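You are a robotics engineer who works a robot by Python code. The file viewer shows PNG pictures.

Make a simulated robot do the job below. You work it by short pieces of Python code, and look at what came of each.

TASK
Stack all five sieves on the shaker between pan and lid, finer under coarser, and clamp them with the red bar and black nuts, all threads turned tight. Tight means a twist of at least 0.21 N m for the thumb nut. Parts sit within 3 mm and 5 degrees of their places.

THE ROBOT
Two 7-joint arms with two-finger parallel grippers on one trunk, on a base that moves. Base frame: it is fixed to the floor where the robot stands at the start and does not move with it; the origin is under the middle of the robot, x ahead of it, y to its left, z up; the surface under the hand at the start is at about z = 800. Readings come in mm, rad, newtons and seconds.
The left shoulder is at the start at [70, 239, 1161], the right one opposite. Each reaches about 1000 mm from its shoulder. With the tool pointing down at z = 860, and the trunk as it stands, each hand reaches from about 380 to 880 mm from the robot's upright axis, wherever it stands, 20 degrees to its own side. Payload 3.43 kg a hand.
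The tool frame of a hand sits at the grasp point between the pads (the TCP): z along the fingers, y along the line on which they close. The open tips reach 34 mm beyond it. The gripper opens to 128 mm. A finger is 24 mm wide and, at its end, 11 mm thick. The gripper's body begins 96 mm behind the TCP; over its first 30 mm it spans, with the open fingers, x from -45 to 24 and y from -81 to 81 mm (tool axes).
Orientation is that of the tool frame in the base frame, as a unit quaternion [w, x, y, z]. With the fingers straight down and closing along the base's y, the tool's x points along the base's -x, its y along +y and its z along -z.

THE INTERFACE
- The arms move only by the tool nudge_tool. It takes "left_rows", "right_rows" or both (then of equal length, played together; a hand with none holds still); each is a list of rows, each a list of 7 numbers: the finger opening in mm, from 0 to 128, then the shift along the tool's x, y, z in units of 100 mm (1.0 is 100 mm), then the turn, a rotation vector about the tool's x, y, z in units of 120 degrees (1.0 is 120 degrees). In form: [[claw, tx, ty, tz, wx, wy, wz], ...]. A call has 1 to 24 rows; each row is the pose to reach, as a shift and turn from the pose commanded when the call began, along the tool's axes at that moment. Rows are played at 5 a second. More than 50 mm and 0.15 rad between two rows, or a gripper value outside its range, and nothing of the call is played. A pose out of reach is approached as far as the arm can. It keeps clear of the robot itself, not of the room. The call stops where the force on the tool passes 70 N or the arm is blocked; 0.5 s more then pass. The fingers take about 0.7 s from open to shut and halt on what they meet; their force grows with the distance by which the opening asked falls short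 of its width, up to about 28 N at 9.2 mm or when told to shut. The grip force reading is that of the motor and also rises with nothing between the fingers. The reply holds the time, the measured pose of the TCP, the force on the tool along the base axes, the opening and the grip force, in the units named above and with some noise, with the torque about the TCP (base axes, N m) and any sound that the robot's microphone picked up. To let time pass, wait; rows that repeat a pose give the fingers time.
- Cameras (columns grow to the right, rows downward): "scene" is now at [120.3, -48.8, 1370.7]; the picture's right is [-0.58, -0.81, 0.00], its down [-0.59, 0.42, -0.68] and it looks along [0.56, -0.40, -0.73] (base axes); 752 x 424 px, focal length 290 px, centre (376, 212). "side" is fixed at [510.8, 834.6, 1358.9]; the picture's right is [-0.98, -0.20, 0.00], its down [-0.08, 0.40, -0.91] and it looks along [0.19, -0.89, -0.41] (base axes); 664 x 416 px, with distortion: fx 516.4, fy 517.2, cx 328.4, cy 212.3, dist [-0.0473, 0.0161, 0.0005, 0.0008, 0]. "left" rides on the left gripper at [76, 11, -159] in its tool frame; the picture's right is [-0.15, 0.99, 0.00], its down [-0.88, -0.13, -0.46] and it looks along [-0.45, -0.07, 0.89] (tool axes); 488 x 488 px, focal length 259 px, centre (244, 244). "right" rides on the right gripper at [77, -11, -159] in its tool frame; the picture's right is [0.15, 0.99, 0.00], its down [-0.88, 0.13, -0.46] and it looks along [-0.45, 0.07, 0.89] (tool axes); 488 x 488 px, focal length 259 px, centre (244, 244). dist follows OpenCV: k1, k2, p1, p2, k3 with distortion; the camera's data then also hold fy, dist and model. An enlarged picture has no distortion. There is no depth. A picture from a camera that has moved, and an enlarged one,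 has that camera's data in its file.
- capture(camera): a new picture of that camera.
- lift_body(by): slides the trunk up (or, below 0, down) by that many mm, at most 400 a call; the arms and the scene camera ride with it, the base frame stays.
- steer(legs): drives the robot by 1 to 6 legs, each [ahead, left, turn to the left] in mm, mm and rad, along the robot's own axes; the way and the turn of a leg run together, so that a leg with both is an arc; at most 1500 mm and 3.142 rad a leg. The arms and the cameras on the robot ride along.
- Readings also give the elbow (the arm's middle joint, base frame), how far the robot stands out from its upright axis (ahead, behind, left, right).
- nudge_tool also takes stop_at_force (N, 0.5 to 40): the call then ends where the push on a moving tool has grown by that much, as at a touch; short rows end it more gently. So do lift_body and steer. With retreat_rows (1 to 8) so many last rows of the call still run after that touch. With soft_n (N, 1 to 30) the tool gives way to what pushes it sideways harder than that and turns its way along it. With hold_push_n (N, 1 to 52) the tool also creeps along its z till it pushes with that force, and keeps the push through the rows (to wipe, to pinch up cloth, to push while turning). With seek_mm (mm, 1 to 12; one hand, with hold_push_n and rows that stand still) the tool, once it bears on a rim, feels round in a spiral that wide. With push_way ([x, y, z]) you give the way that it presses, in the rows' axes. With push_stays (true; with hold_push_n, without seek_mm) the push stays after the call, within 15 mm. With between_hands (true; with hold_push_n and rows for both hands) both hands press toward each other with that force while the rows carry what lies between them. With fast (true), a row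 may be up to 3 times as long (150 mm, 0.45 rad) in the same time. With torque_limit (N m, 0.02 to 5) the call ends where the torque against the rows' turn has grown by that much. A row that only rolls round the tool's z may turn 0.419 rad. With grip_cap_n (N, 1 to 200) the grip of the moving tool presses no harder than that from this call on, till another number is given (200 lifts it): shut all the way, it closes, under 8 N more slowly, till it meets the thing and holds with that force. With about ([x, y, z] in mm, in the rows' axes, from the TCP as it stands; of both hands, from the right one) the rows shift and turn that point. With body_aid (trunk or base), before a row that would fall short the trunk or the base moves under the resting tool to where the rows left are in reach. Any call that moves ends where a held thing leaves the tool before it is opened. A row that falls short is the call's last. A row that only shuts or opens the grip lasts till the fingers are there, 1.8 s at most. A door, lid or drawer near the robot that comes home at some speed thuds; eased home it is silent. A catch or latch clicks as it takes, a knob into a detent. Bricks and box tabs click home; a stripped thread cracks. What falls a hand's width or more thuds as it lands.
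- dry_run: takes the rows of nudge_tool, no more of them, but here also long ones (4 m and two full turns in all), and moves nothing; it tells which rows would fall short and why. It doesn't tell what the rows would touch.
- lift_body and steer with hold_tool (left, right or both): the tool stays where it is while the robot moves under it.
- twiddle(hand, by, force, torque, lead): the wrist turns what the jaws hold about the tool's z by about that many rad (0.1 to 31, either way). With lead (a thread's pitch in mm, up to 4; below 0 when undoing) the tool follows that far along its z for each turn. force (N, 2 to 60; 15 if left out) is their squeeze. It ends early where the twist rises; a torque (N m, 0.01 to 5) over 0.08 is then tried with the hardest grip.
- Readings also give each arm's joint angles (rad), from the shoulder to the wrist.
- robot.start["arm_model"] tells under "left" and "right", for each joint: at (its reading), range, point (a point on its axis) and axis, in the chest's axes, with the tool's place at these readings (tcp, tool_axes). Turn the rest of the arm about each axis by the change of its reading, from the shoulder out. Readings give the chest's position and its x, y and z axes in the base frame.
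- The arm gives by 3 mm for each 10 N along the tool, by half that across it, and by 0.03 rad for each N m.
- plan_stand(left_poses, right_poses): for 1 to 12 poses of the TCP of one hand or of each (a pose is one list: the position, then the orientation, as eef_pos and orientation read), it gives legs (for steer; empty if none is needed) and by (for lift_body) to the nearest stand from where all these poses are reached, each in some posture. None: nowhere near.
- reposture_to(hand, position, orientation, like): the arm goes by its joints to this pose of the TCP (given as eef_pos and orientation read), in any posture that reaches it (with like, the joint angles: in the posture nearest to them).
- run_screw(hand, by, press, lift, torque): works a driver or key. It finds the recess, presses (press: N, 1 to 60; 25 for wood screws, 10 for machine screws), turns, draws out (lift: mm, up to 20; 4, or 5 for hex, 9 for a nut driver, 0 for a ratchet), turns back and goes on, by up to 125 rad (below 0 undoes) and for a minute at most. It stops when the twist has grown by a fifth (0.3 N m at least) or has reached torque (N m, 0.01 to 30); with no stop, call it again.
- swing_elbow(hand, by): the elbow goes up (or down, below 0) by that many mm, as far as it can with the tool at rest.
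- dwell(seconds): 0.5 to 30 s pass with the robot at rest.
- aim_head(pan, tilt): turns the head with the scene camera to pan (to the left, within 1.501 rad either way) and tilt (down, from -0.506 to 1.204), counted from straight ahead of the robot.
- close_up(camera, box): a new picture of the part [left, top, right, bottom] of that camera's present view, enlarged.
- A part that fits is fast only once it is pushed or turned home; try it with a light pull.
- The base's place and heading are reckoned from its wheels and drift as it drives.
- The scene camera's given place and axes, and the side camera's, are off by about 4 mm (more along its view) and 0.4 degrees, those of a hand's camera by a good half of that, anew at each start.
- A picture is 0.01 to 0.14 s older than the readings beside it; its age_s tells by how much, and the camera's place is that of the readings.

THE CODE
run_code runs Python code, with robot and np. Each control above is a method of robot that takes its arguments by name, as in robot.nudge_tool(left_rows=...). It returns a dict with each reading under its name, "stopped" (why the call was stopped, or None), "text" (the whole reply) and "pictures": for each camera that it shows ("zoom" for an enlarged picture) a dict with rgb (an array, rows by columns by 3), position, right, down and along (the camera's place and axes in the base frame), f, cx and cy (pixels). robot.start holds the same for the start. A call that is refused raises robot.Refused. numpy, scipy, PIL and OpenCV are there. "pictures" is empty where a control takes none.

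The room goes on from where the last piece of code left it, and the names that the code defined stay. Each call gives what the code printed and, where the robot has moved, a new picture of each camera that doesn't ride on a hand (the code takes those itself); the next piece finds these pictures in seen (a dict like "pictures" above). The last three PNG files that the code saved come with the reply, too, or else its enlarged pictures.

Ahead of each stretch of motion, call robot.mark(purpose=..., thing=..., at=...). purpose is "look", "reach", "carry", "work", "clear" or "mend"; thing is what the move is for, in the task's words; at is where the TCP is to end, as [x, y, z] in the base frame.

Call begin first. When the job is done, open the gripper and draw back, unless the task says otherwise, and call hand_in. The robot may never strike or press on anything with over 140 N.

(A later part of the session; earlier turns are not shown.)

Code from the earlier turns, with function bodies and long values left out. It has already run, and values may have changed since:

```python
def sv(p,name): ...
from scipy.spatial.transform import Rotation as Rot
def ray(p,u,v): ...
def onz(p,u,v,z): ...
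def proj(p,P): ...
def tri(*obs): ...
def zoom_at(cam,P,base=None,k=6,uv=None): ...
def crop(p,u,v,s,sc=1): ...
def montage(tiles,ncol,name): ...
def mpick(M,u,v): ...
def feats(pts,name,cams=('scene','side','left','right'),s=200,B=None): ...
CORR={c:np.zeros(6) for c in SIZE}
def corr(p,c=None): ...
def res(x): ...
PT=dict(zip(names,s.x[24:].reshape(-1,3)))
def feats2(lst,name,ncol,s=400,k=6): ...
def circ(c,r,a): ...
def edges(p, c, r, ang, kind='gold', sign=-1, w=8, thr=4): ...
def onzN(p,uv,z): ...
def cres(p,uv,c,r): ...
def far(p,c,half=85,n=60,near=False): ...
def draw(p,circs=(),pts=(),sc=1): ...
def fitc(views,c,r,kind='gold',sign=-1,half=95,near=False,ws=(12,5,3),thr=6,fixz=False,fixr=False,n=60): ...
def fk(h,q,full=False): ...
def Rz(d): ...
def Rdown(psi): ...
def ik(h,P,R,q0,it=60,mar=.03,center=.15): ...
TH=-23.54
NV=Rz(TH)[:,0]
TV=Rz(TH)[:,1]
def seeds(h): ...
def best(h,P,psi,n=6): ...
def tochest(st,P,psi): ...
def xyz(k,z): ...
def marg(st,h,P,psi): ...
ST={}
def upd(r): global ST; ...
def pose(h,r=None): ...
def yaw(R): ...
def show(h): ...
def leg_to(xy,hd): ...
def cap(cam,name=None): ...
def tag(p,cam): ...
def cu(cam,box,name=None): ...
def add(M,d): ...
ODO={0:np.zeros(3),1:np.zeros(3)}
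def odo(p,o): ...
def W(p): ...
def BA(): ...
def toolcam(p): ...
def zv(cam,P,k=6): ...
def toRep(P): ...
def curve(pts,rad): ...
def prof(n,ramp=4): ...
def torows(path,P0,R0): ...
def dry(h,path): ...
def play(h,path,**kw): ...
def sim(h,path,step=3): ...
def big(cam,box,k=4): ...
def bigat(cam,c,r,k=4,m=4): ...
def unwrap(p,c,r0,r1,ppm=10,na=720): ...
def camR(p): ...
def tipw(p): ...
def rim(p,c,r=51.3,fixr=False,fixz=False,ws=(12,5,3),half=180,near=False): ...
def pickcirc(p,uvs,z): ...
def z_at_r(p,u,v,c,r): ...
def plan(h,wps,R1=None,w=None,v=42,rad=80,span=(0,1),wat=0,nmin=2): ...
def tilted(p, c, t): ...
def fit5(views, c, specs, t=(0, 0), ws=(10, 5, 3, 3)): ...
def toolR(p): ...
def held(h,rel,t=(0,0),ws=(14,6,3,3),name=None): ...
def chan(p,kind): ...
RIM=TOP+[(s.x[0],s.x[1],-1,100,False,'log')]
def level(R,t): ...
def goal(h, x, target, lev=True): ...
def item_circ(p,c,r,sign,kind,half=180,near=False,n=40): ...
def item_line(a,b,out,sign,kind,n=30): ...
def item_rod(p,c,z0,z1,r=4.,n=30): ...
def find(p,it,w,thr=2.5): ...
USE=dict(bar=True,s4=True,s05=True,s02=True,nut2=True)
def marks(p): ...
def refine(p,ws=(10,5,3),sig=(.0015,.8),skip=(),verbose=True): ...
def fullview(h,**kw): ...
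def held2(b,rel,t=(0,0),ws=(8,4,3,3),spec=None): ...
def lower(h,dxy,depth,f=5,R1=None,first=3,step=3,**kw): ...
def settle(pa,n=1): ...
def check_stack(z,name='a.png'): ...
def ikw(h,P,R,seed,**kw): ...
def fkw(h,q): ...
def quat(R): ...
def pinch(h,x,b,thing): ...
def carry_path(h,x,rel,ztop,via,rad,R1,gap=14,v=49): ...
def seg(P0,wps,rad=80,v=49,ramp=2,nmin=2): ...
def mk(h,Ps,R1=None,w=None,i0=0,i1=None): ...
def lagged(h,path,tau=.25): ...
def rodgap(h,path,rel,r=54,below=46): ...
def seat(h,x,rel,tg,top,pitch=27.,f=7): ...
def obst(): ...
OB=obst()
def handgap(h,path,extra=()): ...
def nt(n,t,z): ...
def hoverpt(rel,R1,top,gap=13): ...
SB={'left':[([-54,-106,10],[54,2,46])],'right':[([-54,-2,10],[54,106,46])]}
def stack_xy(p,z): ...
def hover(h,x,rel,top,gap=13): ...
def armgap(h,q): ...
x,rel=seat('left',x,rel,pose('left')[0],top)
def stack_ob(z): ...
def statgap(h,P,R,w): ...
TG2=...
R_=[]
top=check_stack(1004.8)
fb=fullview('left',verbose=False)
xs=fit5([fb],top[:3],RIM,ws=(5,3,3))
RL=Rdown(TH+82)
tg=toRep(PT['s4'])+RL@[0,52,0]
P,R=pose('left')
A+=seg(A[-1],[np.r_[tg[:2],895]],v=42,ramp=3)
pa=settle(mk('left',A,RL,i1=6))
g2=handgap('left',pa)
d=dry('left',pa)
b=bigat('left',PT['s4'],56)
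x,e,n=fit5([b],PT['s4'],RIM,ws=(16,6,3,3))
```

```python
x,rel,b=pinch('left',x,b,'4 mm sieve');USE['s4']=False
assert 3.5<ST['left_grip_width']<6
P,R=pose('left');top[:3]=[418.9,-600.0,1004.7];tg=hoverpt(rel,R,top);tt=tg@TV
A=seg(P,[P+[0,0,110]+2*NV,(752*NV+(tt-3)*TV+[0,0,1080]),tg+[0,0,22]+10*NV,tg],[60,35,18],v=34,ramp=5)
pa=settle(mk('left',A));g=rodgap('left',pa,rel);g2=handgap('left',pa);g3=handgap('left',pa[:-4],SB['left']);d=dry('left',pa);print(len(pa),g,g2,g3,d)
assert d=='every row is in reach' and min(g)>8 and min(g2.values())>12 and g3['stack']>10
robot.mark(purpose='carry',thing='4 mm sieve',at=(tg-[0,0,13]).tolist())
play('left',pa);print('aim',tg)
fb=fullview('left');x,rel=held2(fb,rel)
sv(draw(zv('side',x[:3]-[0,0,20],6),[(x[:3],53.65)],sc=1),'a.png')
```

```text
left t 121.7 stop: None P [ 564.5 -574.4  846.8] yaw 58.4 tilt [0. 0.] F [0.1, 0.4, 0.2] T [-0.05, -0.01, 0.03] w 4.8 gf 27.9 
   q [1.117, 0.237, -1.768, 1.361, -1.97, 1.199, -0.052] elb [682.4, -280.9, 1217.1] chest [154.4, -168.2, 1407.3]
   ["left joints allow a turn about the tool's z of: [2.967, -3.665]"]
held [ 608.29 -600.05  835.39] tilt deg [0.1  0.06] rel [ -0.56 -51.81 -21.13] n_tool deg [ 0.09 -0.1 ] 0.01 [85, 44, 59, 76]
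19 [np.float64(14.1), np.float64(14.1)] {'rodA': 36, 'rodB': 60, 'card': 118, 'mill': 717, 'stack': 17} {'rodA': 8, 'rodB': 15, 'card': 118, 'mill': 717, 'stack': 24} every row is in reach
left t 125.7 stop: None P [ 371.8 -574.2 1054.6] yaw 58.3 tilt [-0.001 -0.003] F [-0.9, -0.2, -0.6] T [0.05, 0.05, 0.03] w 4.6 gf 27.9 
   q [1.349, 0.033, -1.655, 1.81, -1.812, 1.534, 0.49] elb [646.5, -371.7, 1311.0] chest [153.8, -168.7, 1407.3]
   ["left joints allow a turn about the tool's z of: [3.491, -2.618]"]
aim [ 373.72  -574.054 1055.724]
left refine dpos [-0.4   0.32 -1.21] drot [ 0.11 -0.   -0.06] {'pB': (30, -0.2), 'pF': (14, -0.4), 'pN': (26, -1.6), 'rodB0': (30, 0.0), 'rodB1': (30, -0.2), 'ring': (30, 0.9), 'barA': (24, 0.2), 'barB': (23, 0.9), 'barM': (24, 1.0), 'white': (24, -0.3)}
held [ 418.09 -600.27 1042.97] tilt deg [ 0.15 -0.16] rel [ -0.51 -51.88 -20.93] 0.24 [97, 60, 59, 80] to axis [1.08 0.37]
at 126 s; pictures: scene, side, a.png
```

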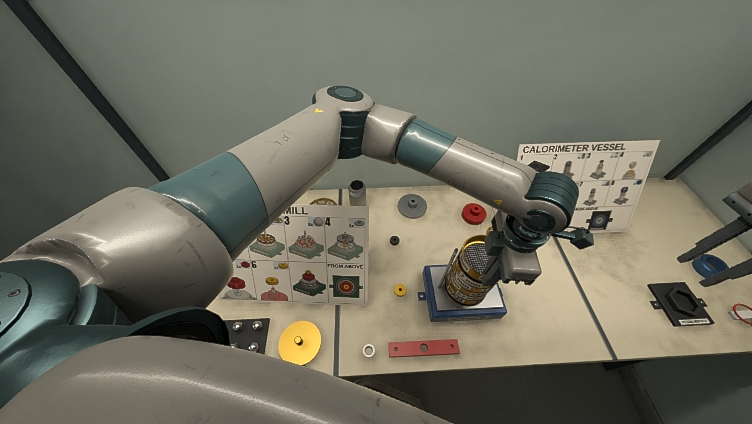

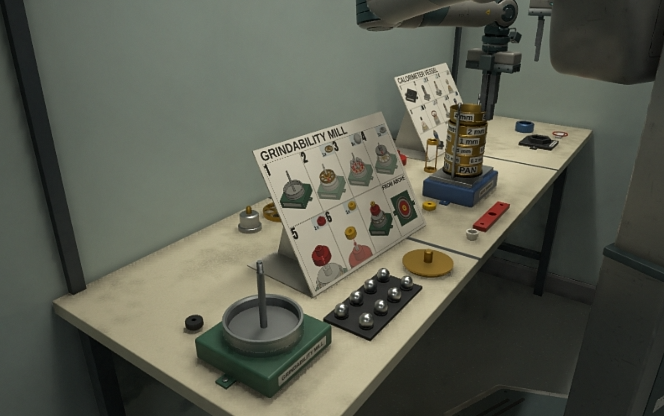

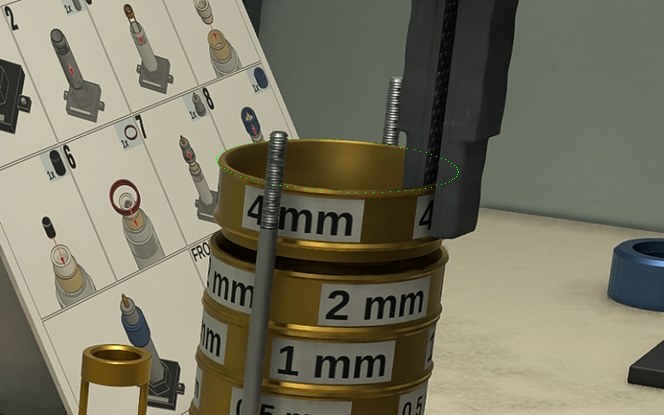

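```python
x,rel=seat('left',x,rel,tg,top)
TG3=[('right',xyz('lid',850),-60),('right',xyz('lid',930),-60),('right',xyz('ring',1130),-90),('left',xyz('nut1',840),40),('left',xyz('nut1',1130),40),('left',xyz('rodA',1100),40),('right',xyz('barM',838),-90),('right',xyz('barM',1000),-90),('right',xyz('rodB',1100),-90),('right',xyz('nut2',840),-120),('left',xyz('nut2',840),80)]
R_=[]
for n in (60,100,140):
  for t in (-60,-20,20,60):
    for hd in (-24,-16,-8):
      for cz in (1340,1405):
        ms=[marg((n,t,hd,cz),*x_)[0] for x_ in TG3];R_.append((min(ms[:9]+[max(ms[9:])]),(n,t,hd,cz),np.round(ms,2)))
R_.sort(key=lambda x:-x[0])
for r in R_[:6]: print(round(r[0],2),r[1],r[2])
TG2=[('left',xyz('lid',850),40),('left',540*NV+0*TV+[0,0,920],40),('left',560*NV-150*TV+[0,0,1050],60),('left',xyz('ring',1130),60),('left',xyz('nut1',840),40),('left',xyz('nut1',1130),40),('left',xyz('rodA',1100),40),('right',xyz('barM',838),-90),('right',xyz('barM',1000),-90),('right',xyz('ring',1110),-90),('right',xyz('rodB',1100),-90),('right',xyz('nut2',840),-120),('left',xyz('nut2',840),80),('left',xyz('rodB',1100),80)]
R_=[]
for n in (60,100,140):
  for t in (-220,-180,-140,-90,-50):
    for hd in (-24,-16,-8):
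      for cz in (1405,):
        ms=[marg((n,t,hd,cz),*x_)[0] for x_ in TG2];R_.append((min(ms[:11]+[max(ms[11],min(ms[12:]))]),(n,t,hd,cz),np.round(ms,2)))
R_.sort(key=lambda x:-x[0])
for r in R_[:8]: print(round(r[0],2),r[1],r[2])
print(np.round([marg((203,-87,-24,1455),*x_)[0] for x_ in TG2],2))
```

```text
shift [0.212 0.197] expect 11.269345987965607
left t 128.0 stop: stopped in row 8 (left hand): the force on the tool changed by as much as was asked; the commanded pose now lies on the row's line, as far along as the tool got P [ 373.2 -574.2 1042.7] yaw 58.4 tilt [ 0.001 -0.002] F [1.2, 0.1, -0.9] T [0.01, 0.03, 0.01] w 4.6 gf 28.4 
   q [1.335, 0.035, -1.669, 1.801, -1.831, 1.522, 0.487] elb [646.4, -373.1, 1305.2] chest [153.8, -168.7, 1407.2]
   ["left joints allow a turn about the tool's z of: [3.491, -2.618]", "stopped in row 8 (left hand): the force on the tool changed by as much as was asked; the commanded pose now lies on the row's line, as far along as the tool got"]
went down 11.9
held [ 418.7  -600.14 1031.7 ] tilt deg [-0.03  0.01] rel [ -0.48 -51.85 -21.03] 0.23 [97, 57, 60, 79] to axis [0.47 0.24]
step 26.999670839504915
0.27 (140, 60, -24, 1340) [0.28 0.27 0.51 0.92 0.41 0.33 0.5  0.28 0.52 0.21 0.39]
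0.23 (140, 20, -16, 1405) [ 0.32  0.31  0.54  0.96  0.52  0.24  0.54  0.23  0.56  0.28 -0.01]
0.22 (140, -20, -16, 1405) [0.23 0.22 0.55 0.83 0.53 0.34 0.53 0.23 0.57 0.26 0.27]
0.21 (100, -20, -16, 1340) [0.22 0.21 0.51 0.8  0.36 0.35 0.5  0.28 0.52 0.1  0.22]
0.19 (140, 20, -24, 1405) [ 0.21  0.19  0.57  0.97  0.62  0.42  0.62  0.33  0.58 -0.05  0.37]
0.18 (100, -60, -8, 1340) [0.25 0.25 0.49 0.65 0.39 0.27 0.42 0.18 0.49 0.43 0.  ]
0.29 (60, -90, -24, 1405) [ 0.39  0.33  0.4   0.54  0.29  0.54  0.61  0.61  0.6   0.6   0.59 -0.63  0.32  0.34]
0.24 (100, -90, -24, 1405) [ 0.31  0.24  0.31  0.53  0.43  0.6   0.61  0.65  0.47  0.6   0.59 -0.43  0.59  0.35]
0.23 (100, -50, -24, 1405) [ 0.33  0.28  0.39  0.43  0.6   0.59  0.6   0.67  0.45  0.59  0.59 -0.36  0.44  0.23]
0.22 (140, -50, -16, 1405) [0.32 0.28 0.41 0.24 0.72 0.53 0.41 0.54 0.24 0.57 0.57 0.22 0.43 0.03]
0.21 (140, -140, -8, 1405) [0.35 0.27 0.33 0.29 0.34 0.5  0.45 0.51 0.21 0.45 0.47 0.36 0.48 0.11]
0.2 (140, -50, -24, 1405) [ 0.25  0.2   0.3   0.42  0.69  0.65  0.58  0.61  0.33  0.59  0.59 -0.11  0.66  0.24]
0.19 (140, -140, -16, 1405) [ 0.28  0.19  0.22  0.46  0.35  0.54  0.62  0.58  0.3   0.56  0.58 -0.1   0.69  0.28]
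0.19 (100, -140, -24, 1405) [ 0.3   0.21  0.22  0.6   0.19  0.5   0.61  0.55  0.51  0.61  0.6  -0.33  0.72  0.48]
[0.14 0.16 0.16 0.46 0.54 0.68 0.61 0.43 0.26 0.51 0.56 0.11 0.77 0.3 ]
at 128 s; pictures: scene, side, a.png
```

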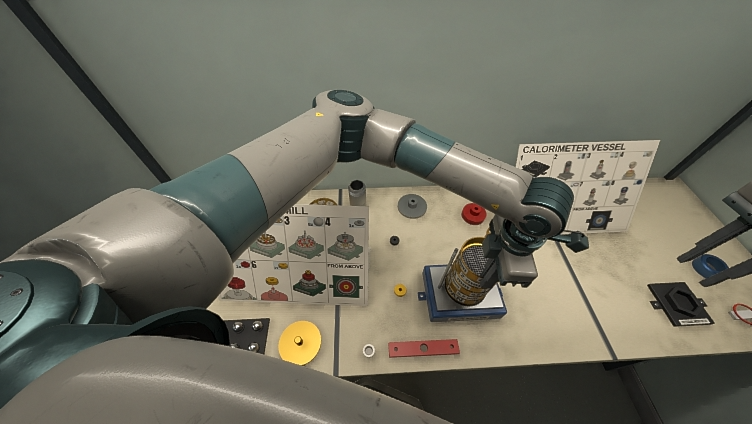

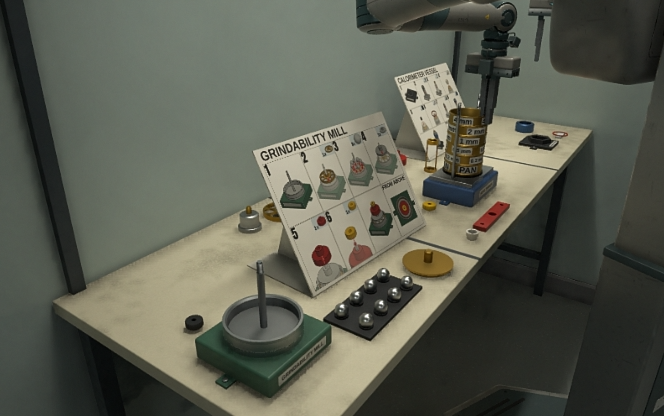

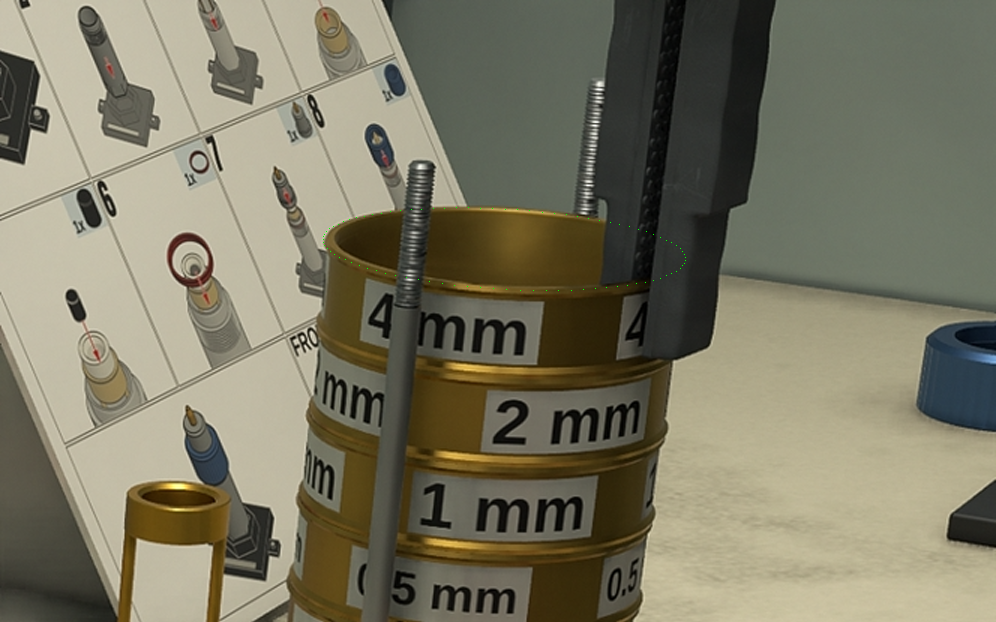

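```python
P,R=pose('left');stack_ob(1032)
robot.mark(purpose='clear',thing='4 mm sieve',at=(P+[0,0,75]).tolist())
play('left',[(36,P,R)]+mk('left',seg(P,[P+[0,0,75]],v=30),w=36))
fb=fullview('left',verbose=False);xs=fit5([fb],x[:3],RIM,ws=(7,3,3));print(xs,xs[0][:2]-PT['ring'][:2])
lg=leg_to(np.array(ST['robot x, y, heading'][:2])-110*NV[:2],ST['robot x, y, heading'][2]);print(lg)
robot.mark(purpose='reach',thing='lid',at=[498,-148,851])
upd(robot.steer(legs=[lg]));show('left');print(ST['robot x, y, heading'])
STAND=2;ODO[2]=ODO[1].copy()
sb=refine(W(big('scene',[340,170,640,370],4)),ws=(14,8,4,3),sig=(.003,3))
fb=fullview('left',ws=(18,10,5,3),sig=(.003,3))
```

```text
left t 129.7 stop: None P [ 372.8 -573.4 1118.4] yaw 58.4 tilt [ 0.001 -0.002] F [0.3, 0.2, -0.2] T [0.0, 0.0, 0.0] w 35.5 gf 0.1 
   q [1.435, 0.035, -1.573, 1.85, -1.709, 1.599, 0.515] elb [651.3, -375.9, 1349.9] chest [153.3, -169.2, 1409.0]
   ["left joints allow a turn about the tool's z of: [3.491, -2.618]"]
(array([ 418.804, -600.098, 1031.407,    0.001,    0.   ]), 0.25, [105, 60, 56, 81]) [-0.368 -0.195]
[-100.61174767271007, -44.46657430298537, 0.0]
left t 131.8 stop: None P [ 272.9 -527.4 1117.4] yaw 58.5 tilt [-0.002 -0.001] F [0.0, 0.4, -0.2] T [-0.02, 0.0, -0.02] w 35.5 gf 0.0 
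   q [1.435, 0.035, -1.573, 1.85, -1.709, 1.599, 0.515] elb [548.7, -330.5, 1348.3] chest [54.2, -124.6, 1408.9]
[50.4, -116.1, -0.824]
scene refine dpos [-0.65  0.24  0.73] drot [-0.   -0.02 -0.03] {'pA': (30, 0.0), 'pB': (22, -0.0), 'pF': (14, -0.1), 'pN': (30, 0.0), 'rodA0': (30, -0.0), 'rodA1': (29, 0.0), 'rodB0': (25, -0.0), 'rodB1': (25, 0.0), 'ring': (30, 0.1), 'barA': (24, 0.3), 'barB': (24, 0.2), 'barM': (23, 0.7), 'yellow': (24, 0.3), 'white': (24, -0.3)}
left refine dpos [ 0.68 -0.23 -1.43] drot [ 0.14  0.04 -0.11] {'pA': (24, -0.5), 'pB': (30, -0.2), 'pF': (10, -1.2), 'pN': (30, -0.8), 'rodA0': (30, -0.6), 'rodA1': (29, -0.0), 'rodB0': (30, 0.0), 'rodB1': (30, -0.3), 'ring': (30, 0.5), 'barA': (24, 0.2), 'barB': (24, 0.9), 'barM': (24, 1.2), 'white': (24, -0.4)}
at 132 s; pictures: scene, side, 774_zoom.png, 775_zoom.png, 776_zoom.png
```

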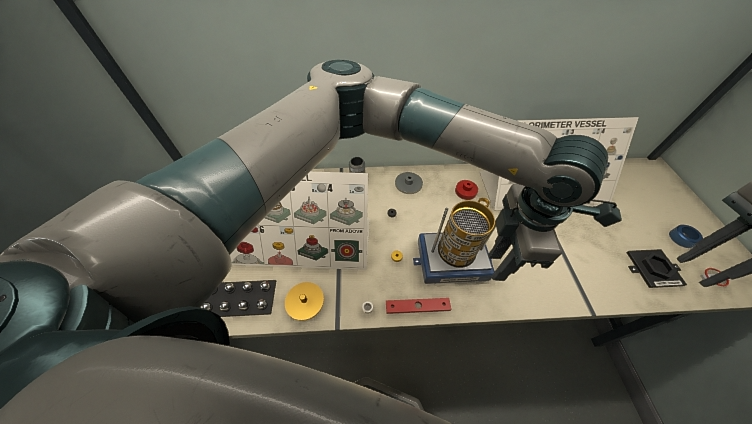

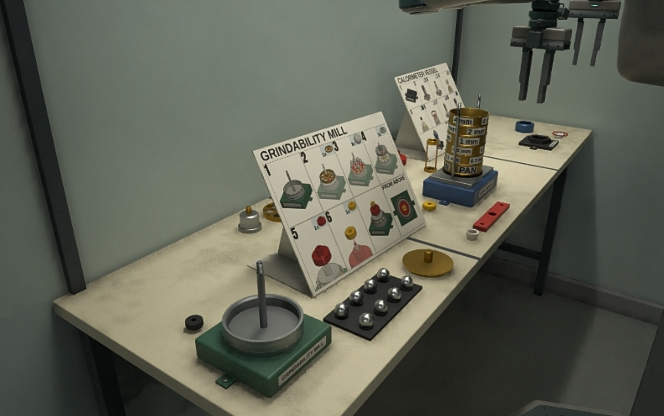

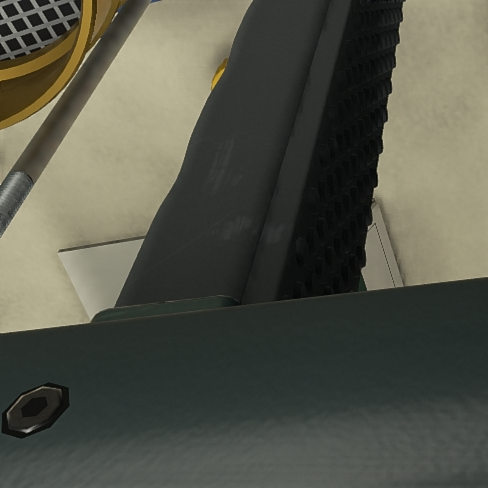

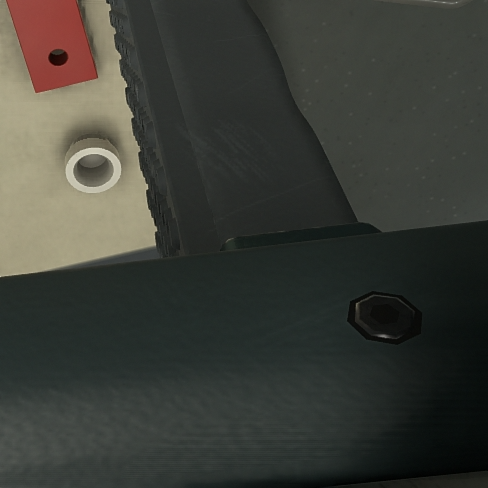

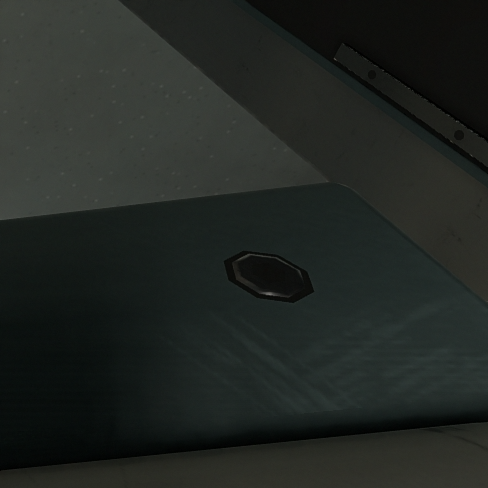

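```python
CORR['left']=CORR['left']+[.0014,0,0,0,-.3,.7]
top=np.array([418.8,-600.1,1031.8,0,0])
P,R=pose('left');RL=Rdown(TH+70);tg=toRep(xyz('lid',895))
A=seg(P,[nt(500,-60,965),tg+[0,0,35],tg],[100,30],v=44,ramp=3)
pa=settle(mk('left',A,RL,w=48));g2=handgap('left',pa);d=dry('left',pa);print(len(pa),g2,d);sim('left',pa)
q,e,m,el=ikw('left',tg-[0,0,45],RL,[1.,.6,-1.5,2.1,-2,1.2,0],center=0);print(q,el,armgap('left',q))
```

```text
16 {'rodA': 105, 'rodB': 133, 'card': 77, 'mill': 371, 'stack': 74} every row is in reach
0 [ 276. -522. 1114.] err 0.0 [ 1.5   0.04 -1.65  1.86 -1.67  1.51  0.51] [ 556. -333. 1373.]
3 [ 321. -445. 1071.] err 0.0 [ 1.52  0.22 -1.81  2.08 -1.75  1.38  0.54] [ 608. -280. 1378.]
6 [ 380. -347. 1016.] err 0.0 [ 1.41  0.47 -1.91  2.29 -1.96  1.36  0.49] [ 663. -181. 1334.]
9 [ 439. -247.  965.] err 0.0 [ 1.22  0.8  -1.92  2.38 -2.18  1.36  0.26] [ 688.  -35. 1288.]
12 [ 495. -152.  922.] err 0.0 [ 0.98  1.11 -1.8   2.36 -2.33  1.26 -0.08] [ 668.  111. 1281.]
15 [ 498. -148.  895.] err 0.0 [ 0.8   1.11 -1.65  2.3  -2.37  1.27 -0.17] [ 653.  127. 1254.]
[ 0.802  1.06  -1.746  2.193 -2.431  1.17  -0.152] [ 651.922  111.163 1239.85 ] [302, 231]
at 132 s; pictures: scene, side
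```

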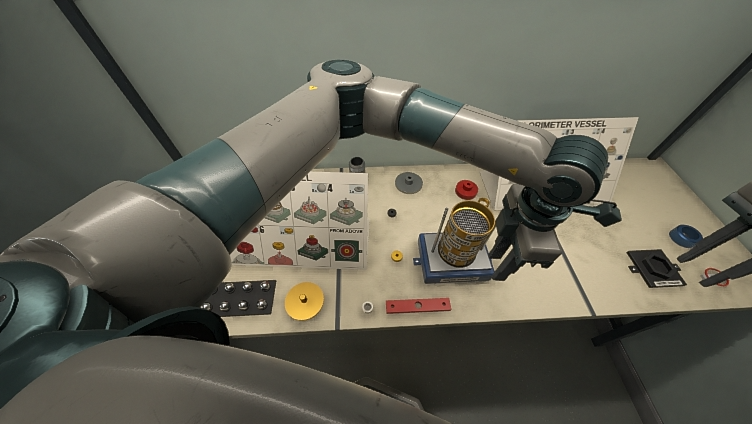

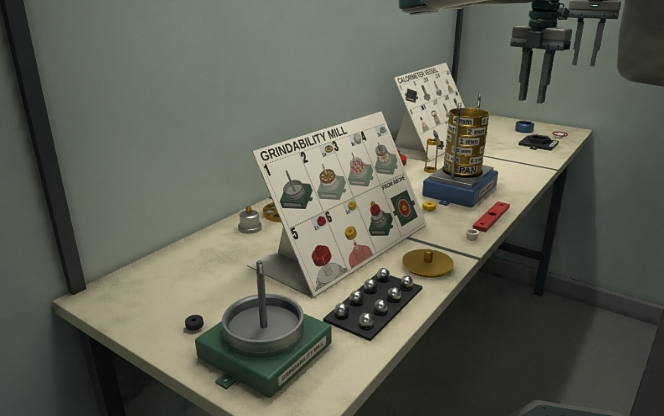

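```python
robot.mark(purpose='reach',thing='lid',at=[498,-148,851])
play('left',pa)
b=bigat('left',PT['lid'],56)
fl=fitc([b],PT['lid'],54.2,'blue',1,half=110,thr=3,ws=(14,6,3),fixz=True,n=120);print(fl)
fk_=fitc([b],np.r_[fl[0][:2],838],6.8,'lum',-1,half=180,thr=2,ws=(8,4,3),fixz=True);print(fk_)
print('tip',tipw(b),'rel',toolR(b).T@(fk_[0][:3]-tipw(b)))
sv(draw(b,[(fl[0][:3],fl[0][3]),(fk_[0][:3],fk_[0][3])]),'a.png')
```

```text
left t 135.8 stop: None P [ 498.  -146.5  895.5] yaw 46.5 tilt [-0.002 -0.001] F [0.5, 0.5, 0.0] T [-0.02, -0.01, 0.04] w 47.5 gf 0.1 
   q [1.094, 1.079, -2.014, 2.302, -2.381, 1.143, -0.042] elb [675.9, 97.6, 1289.7] chest [53.1, -121.6, 1408.5]
   ["left joints allow a turn about the tool's z of: [3.142, -3.316]"]
(array([ 500.066, -147.639,  811.455,   54.281]), 0.24, [89])
(array([ 500.139, -147.755,  838.   ,    6.94 ]), 0.12, [11])
tip [ 499.39  -145.543  862.592] rel [ 0.958 -2.112 24.594]
at 136 s; pictures: scene, side, a.png
```

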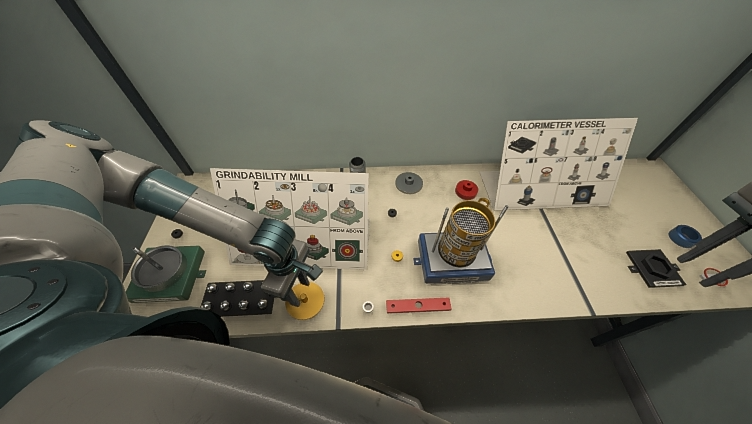

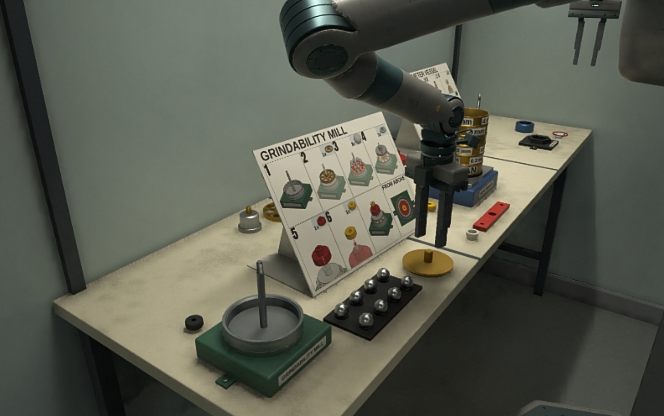

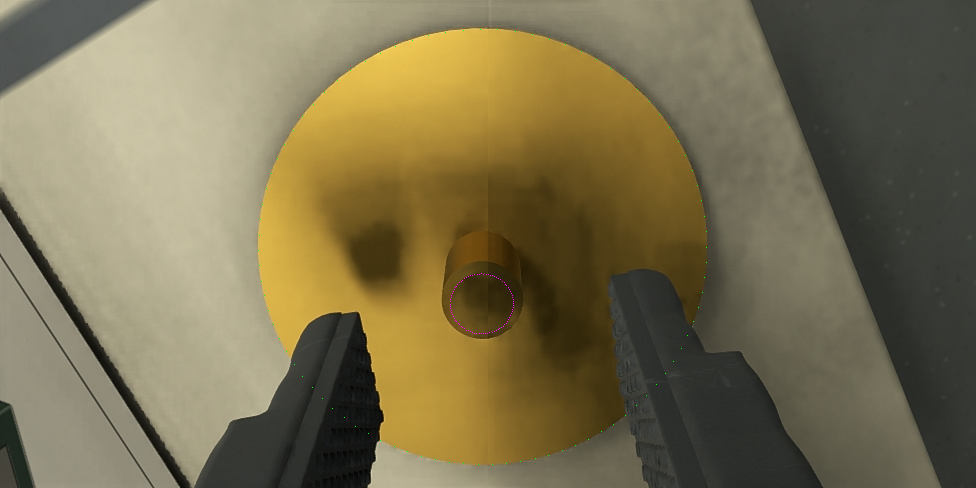

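```python
P,R=pose('left');tg=P+np.r_[fl[0][:2],817]-tipw(b)
pa=settle(plan('left',[tg],v=20));play('left',pa+[(0,)+pa[-1][1:]],grip_cap_n=22)
LID=[(54.25,0,1,125,False,'blue'),(54.25,-3,1,35,True,'blue')]
def heldlid(b,c):
    Rt=toolR(b);t=-Rt[:2,2];f=fitc([tilted(b,c,t)],c,54.25,'blue',0,half=125,thr=3,ws=(12,5,3),fixr=True,n=150);c2=c+Rot.from_rotvec([-t[1],t[0],0]).as_matrix()@(f[0][:3]-c)
    rel=Rt.T@(c2-tipw(b));print('lid',c2.round(2),'rel',rel.round(2),f[1:],'tooltilt',np.degrees(t).round(2),'to axis',(PT['ring']-c2)[:2].round(2));return np.r_[c2,t],rel
b=bigat('left',PT['lid'],56);x,rel=heldlid(b,tipw(b)-[0,0,5.5])
assert 14<ST['left_grip_width']<20
P,R=pose('left');tg=toRep(top[:3])-R@[rel[0],rel[1],0];tg[2]=top[2]+3.5+14+32.5+rel[2];tt=tg@TV
A=seg(P,[P+[0,0,55],nt(510,-220,1060),505*NV+(tt-8)*TV+[0,0,1104],tg+[0,0,14]-12*NV,tg],[35,90,50,12],v=40,ramp=5)
pa=settle(mk('left',A));g=rodgap('left',pa,rel,54.5,50);LB=[([-54,-54,36],[54,54,50])];g2=handgap('left',pa[:-5],LB);d=dry('left',pa);print(len(pa),g,g2,d)
assert d=='every row is in reach' and min(g)>8 and g2['card']>15 and g2['stack']>8
robot.mark(purpose='carry',thing='lid',at=(tg-[0,0,14]).tolist())
play('left',pa);print('aim',tg)
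fb=fullview('left');x,rel=heldlid(fb,tipw(fb)+toolR(fb)@rel)
sv(draw(zv('side',x[:3]-[0,0,10],6),[(x[:3],54.25)],sc=1.5),'a.png')
```

```text
left t 138.5 stop: None P [ 498.2 -150.7  849.7] yaw 46.5 tilt [-0.004  0.   ] F [0.1, 0.0, -0.5] T [0.02, 0.0, -0.01] w 17.4 gf 18.9 
   q [1.038, 1.018, -2.039, 2.19, -2.433, 1.073, -0.03] elb [671.9, 81.6, 1268.1] chest [53.1, -121.1, 1408.3]
   ["left joints allow a turn about the tool's z of: [3.316, -3.316]"]
lid [ 502.13 -147.91  812.2 ] rel [-1.51  0.03  4.56] (0.02, [107]) tooltilt [ 0.27 -0.03] to axis [ -82.96 -451.99]
23 [np.float64(13.5), np.float64(13.5)] {'rodA': 29, 'rodB': 18, 'card': 34, 'mill': 365, 'stack': 12} every row is in reach
left t 143.8 stop: None P [ 413.4 -601.8 1086.9] yaw 46.4 tilt [-0.    -0.004] F [-0.1, 0.4, -1.8] T [0.02, -0.03, 0.01] w 17.4 gf 18.8 
   q [1.442, 0.129, -1.613, 1.485, -1.7, 1.497, -0.143] elb [579.1, -304.0, 1353.5] chest [52.7, -125.9, 1407.5]
   ["left joints allow a turn about the tool's z of: [2.793, -3.142]"]
aim [ 417.029 -601.94  1086.355]
left refine dpos [ 0.66 -0.1   0.24] drot [-0.04 -0.05 -0.02] {'pB': (30, -0.3), 'pF': (9, -1.9), 'pN': (18, -0.6), 'rodB0': (30, -0.0), 'rodB1': (30, 0.0), 'ring': (30, 1.8), 'barA': (24, 0.1), 'barB': (24, 1.0), 'barM': (24, 0.9), 'white': (24, -0.3)}
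lid [ 416.13 -600.86 1048.05] rel [-1.5   0.    4.62] (0.03, [107]) tooltilt [-0.01  0.23] to axis [3.04 0.95]
at 144 s; pictures: scene, side, a.png
```

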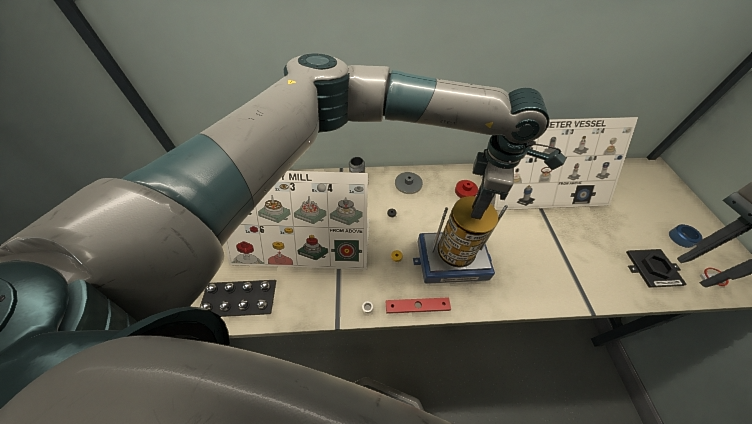

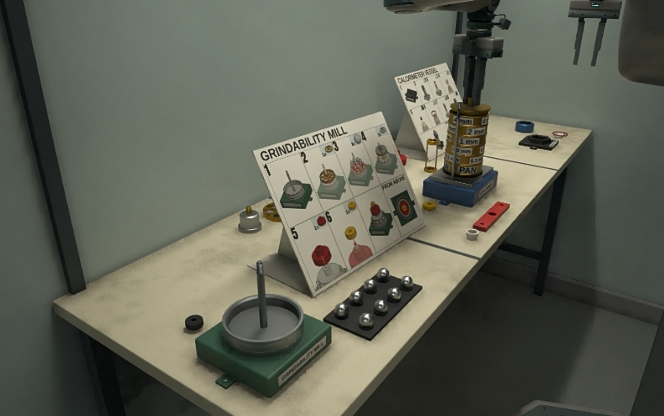

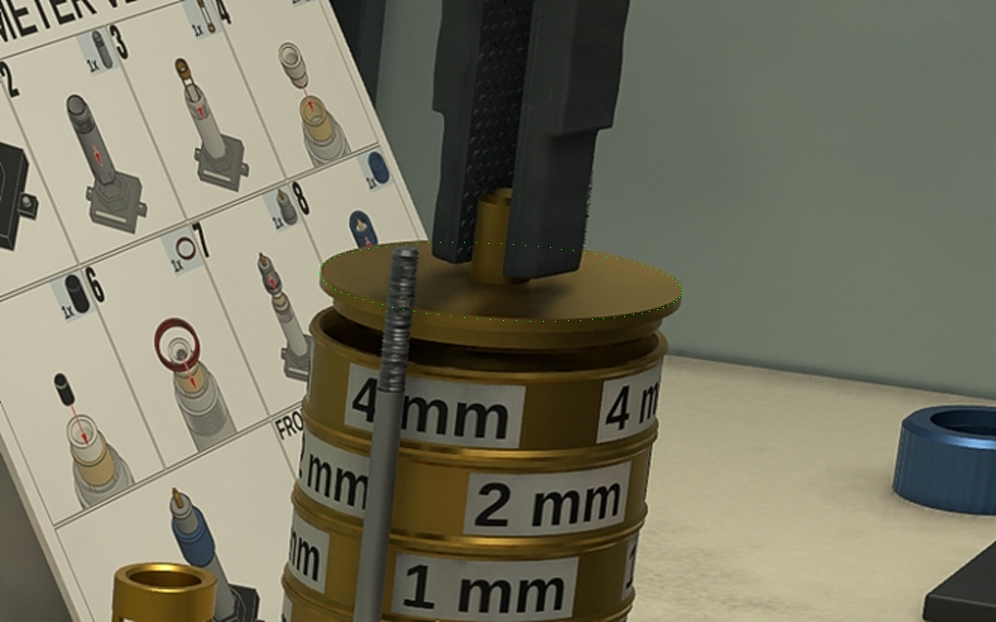

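```python
lower('left',[2.45,.9],20,f=9,step=2.6,first=2)
fb=fullview('left',verbose=False);x,rel=heldlid(fb,tipw(fb)+toolR(fb)@rel)
sv(draw(zv('side',x[:3]-[0,0,10],6),[(x[:3],54.25)],sc=1.5),'a.png')
```

```text
left t 146.4 stop: stopped in row 9 (left hand): the force on the tool changed by as much as was asked; the commanded pose now lies on the row's line, as far along as the tool got P [ 416.2 -601.4 1074. ] yaw 46.4 tilt [-0.    -0.004] F [0.2, 0.5, -0.2] T [0.0, 0.0, 0.0] w 17.4 gf 20.0 
   q [1.426, 0.134, -1.623, 1.482, -1.716, 1.482, -0.148] elb [582.2, -300.5, 1347.1] chest [52.6, -126.0, 1407.4]
   ["left joints allow a turn about the tool's z of: [2.793, -3.316]", "stopped in row 9 (left hand): the force on the tool changed by as much as was asked; the commanded pose now lies on the row's line, as far along as the tool got"]
went down 12.9
lid [ 419.2  -599.36 1035.94] rel [-1.59  0.08  4.64] (0.22, [106]) tooltilt [-0.04  0.29] to axis [-0.03 -0.54]
at 146 s; pictures: scene, side, a.png
```

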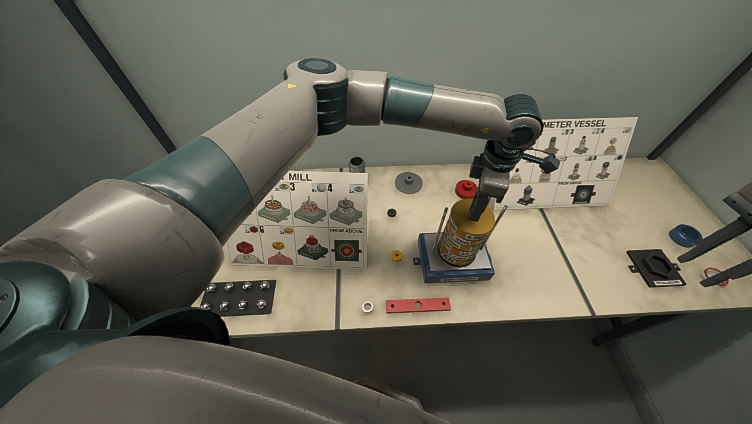

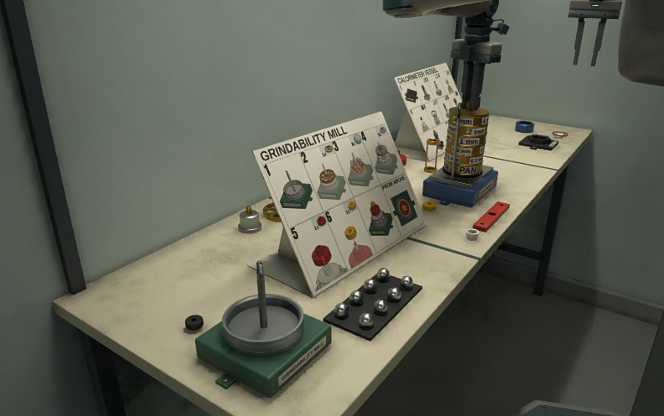

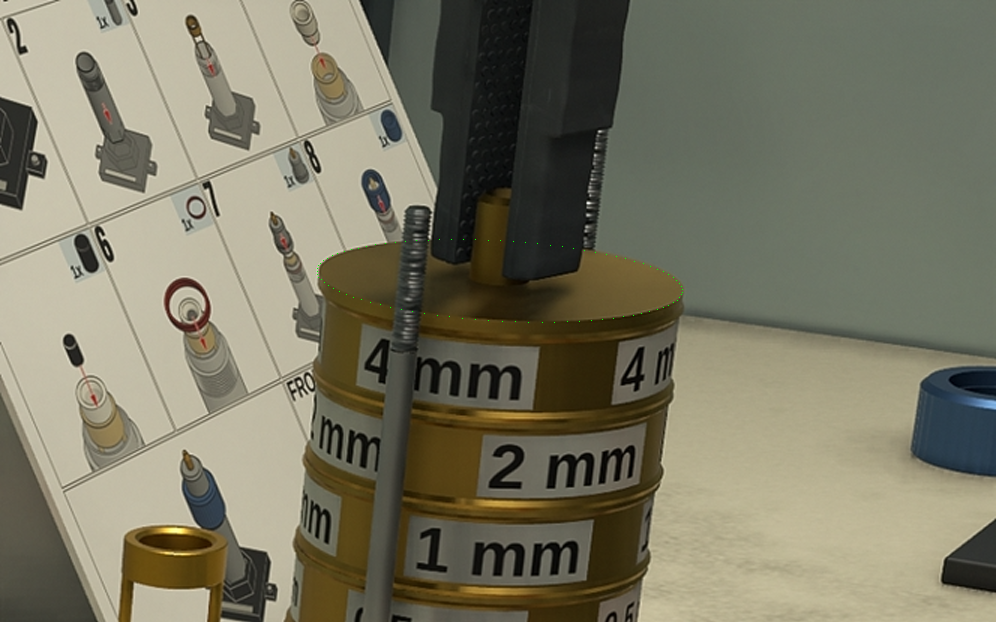

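```python
P,R=pose('left');stack_ob(1036)
robot.mark(purpose='clear',thing='lid',at=(P+[0,0,65]).tolist())
play('left',[(54,P,R)]+mk('left',seg(P,[P+[0,0,65]],v=30),w=54))
fb=fullview('left',verbose=False)
fl=fitc([fb],x[:3],54.25,'blue',0,half=125,thr=3,ws=(7,4,3),fixr=True,n=150);print('lid',fl,fl[0][:2]-PT['ring'][:2]);LIDP=fl[0][:3]
P,R=pose('left');tg=toRep(xyz('nut1',880));RL=Rdown(TH+70)
A=seg(P,[[560,-380,1150],np.r_[tg[:2]+[-30,-60],1150],np.r_[tg[:2],960],tg],[80,110,40],v=49.8,ramp=1.5)
pa=mk('left',A,RL);g2=handgap('left',pa);d=dry('left',pa);print(len(pa),g2,d)
assert d=='every row is in reach' and min(g2.values())>20
robot.mark(purpose='reach',thing='black nut',at=[float(tg[0]),float(tg[1]),838])
play('left',pa)
z=zv('left',PT['nut1'],6);z['rgb']=(255*(z['rgb']/255)**.6).astype(np.uint8);sv(draw(z,[(PT['nut1'],13.8),(PT['nut1'],3.4)],sc=2),'a.png')
z=zv('side',PT['nut1'],6);z=crop(z,*proj(z,PT['nut1']-[0,0,8])[0],160,6);z['rgb']=(255*(z['rgb']/255)**.5).astype(np.uint8);zs=z;sv(draw(z,[(PT['nut1'],13.8),(PT['nut1']-[0,0,11],13.8),(PT['nut1']-[0,0,16.5],8)]),'b.png')
z=zv('side',PT['rodA'],6);z=crop(z,*proj(z,PT['rodB']-[0,0,20])[0],150,6);zr=z;sv(z,'c.png');print(proj(z,[PT['rodB']-[0,0,d] for d in (0,10,20,30)]))
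```

```text
left t 148.1 stop: None P [ 416.8 -600.8 1138.6] yaw 46.4 tilt [-0.    -0.004] F [0.2, 0.2, -0.5] T [0.0, -0.03, -0.02] w 54.3 gf 0.1 
   q [1.51, 0.141, -1.567, 1.51, -1.637, 1.557, -0.138] elb [584.3, -303.4, 1383.6] chest [52.6, -125.8, 1407.5]
   ["left joints allow a turn about the tool's z of: [2.793, -3.142]"]
lid (array([ 419.052, -599.047, 1036.144,   54.25 ]), 0.22, [121]) [-0.12   0.856]
24 {'rodA': 38, 'rodB': 64, 'card': 45, 'mill': 64, 'stack': 68} every row is in reach
left t 154.3 stop: None P [898.  152.8 881.2] yaw 46.4 tilt [-0.002 -0.001] F [0.2, -0.3, 0.5] T [0.03, -0.01, 0.05] w 54.3 gf 0.1 
   q [1.059, 1.36, -1.923, 0.995, -1.11, 0.815, -2.035] elb [642.0, 199.9, 1340.9] chest [53.4, -118.7, 1408.4]
   ["left joints allow a turn about the tool's z of: [0.873, -5.061]"]
[[481.518 196.786]
 [466.47  322.899]
 [451.508 448.295]
 [436.631 572.979]]
at 154 s; pictures: scene, side, a.png, b.png, c.png
```

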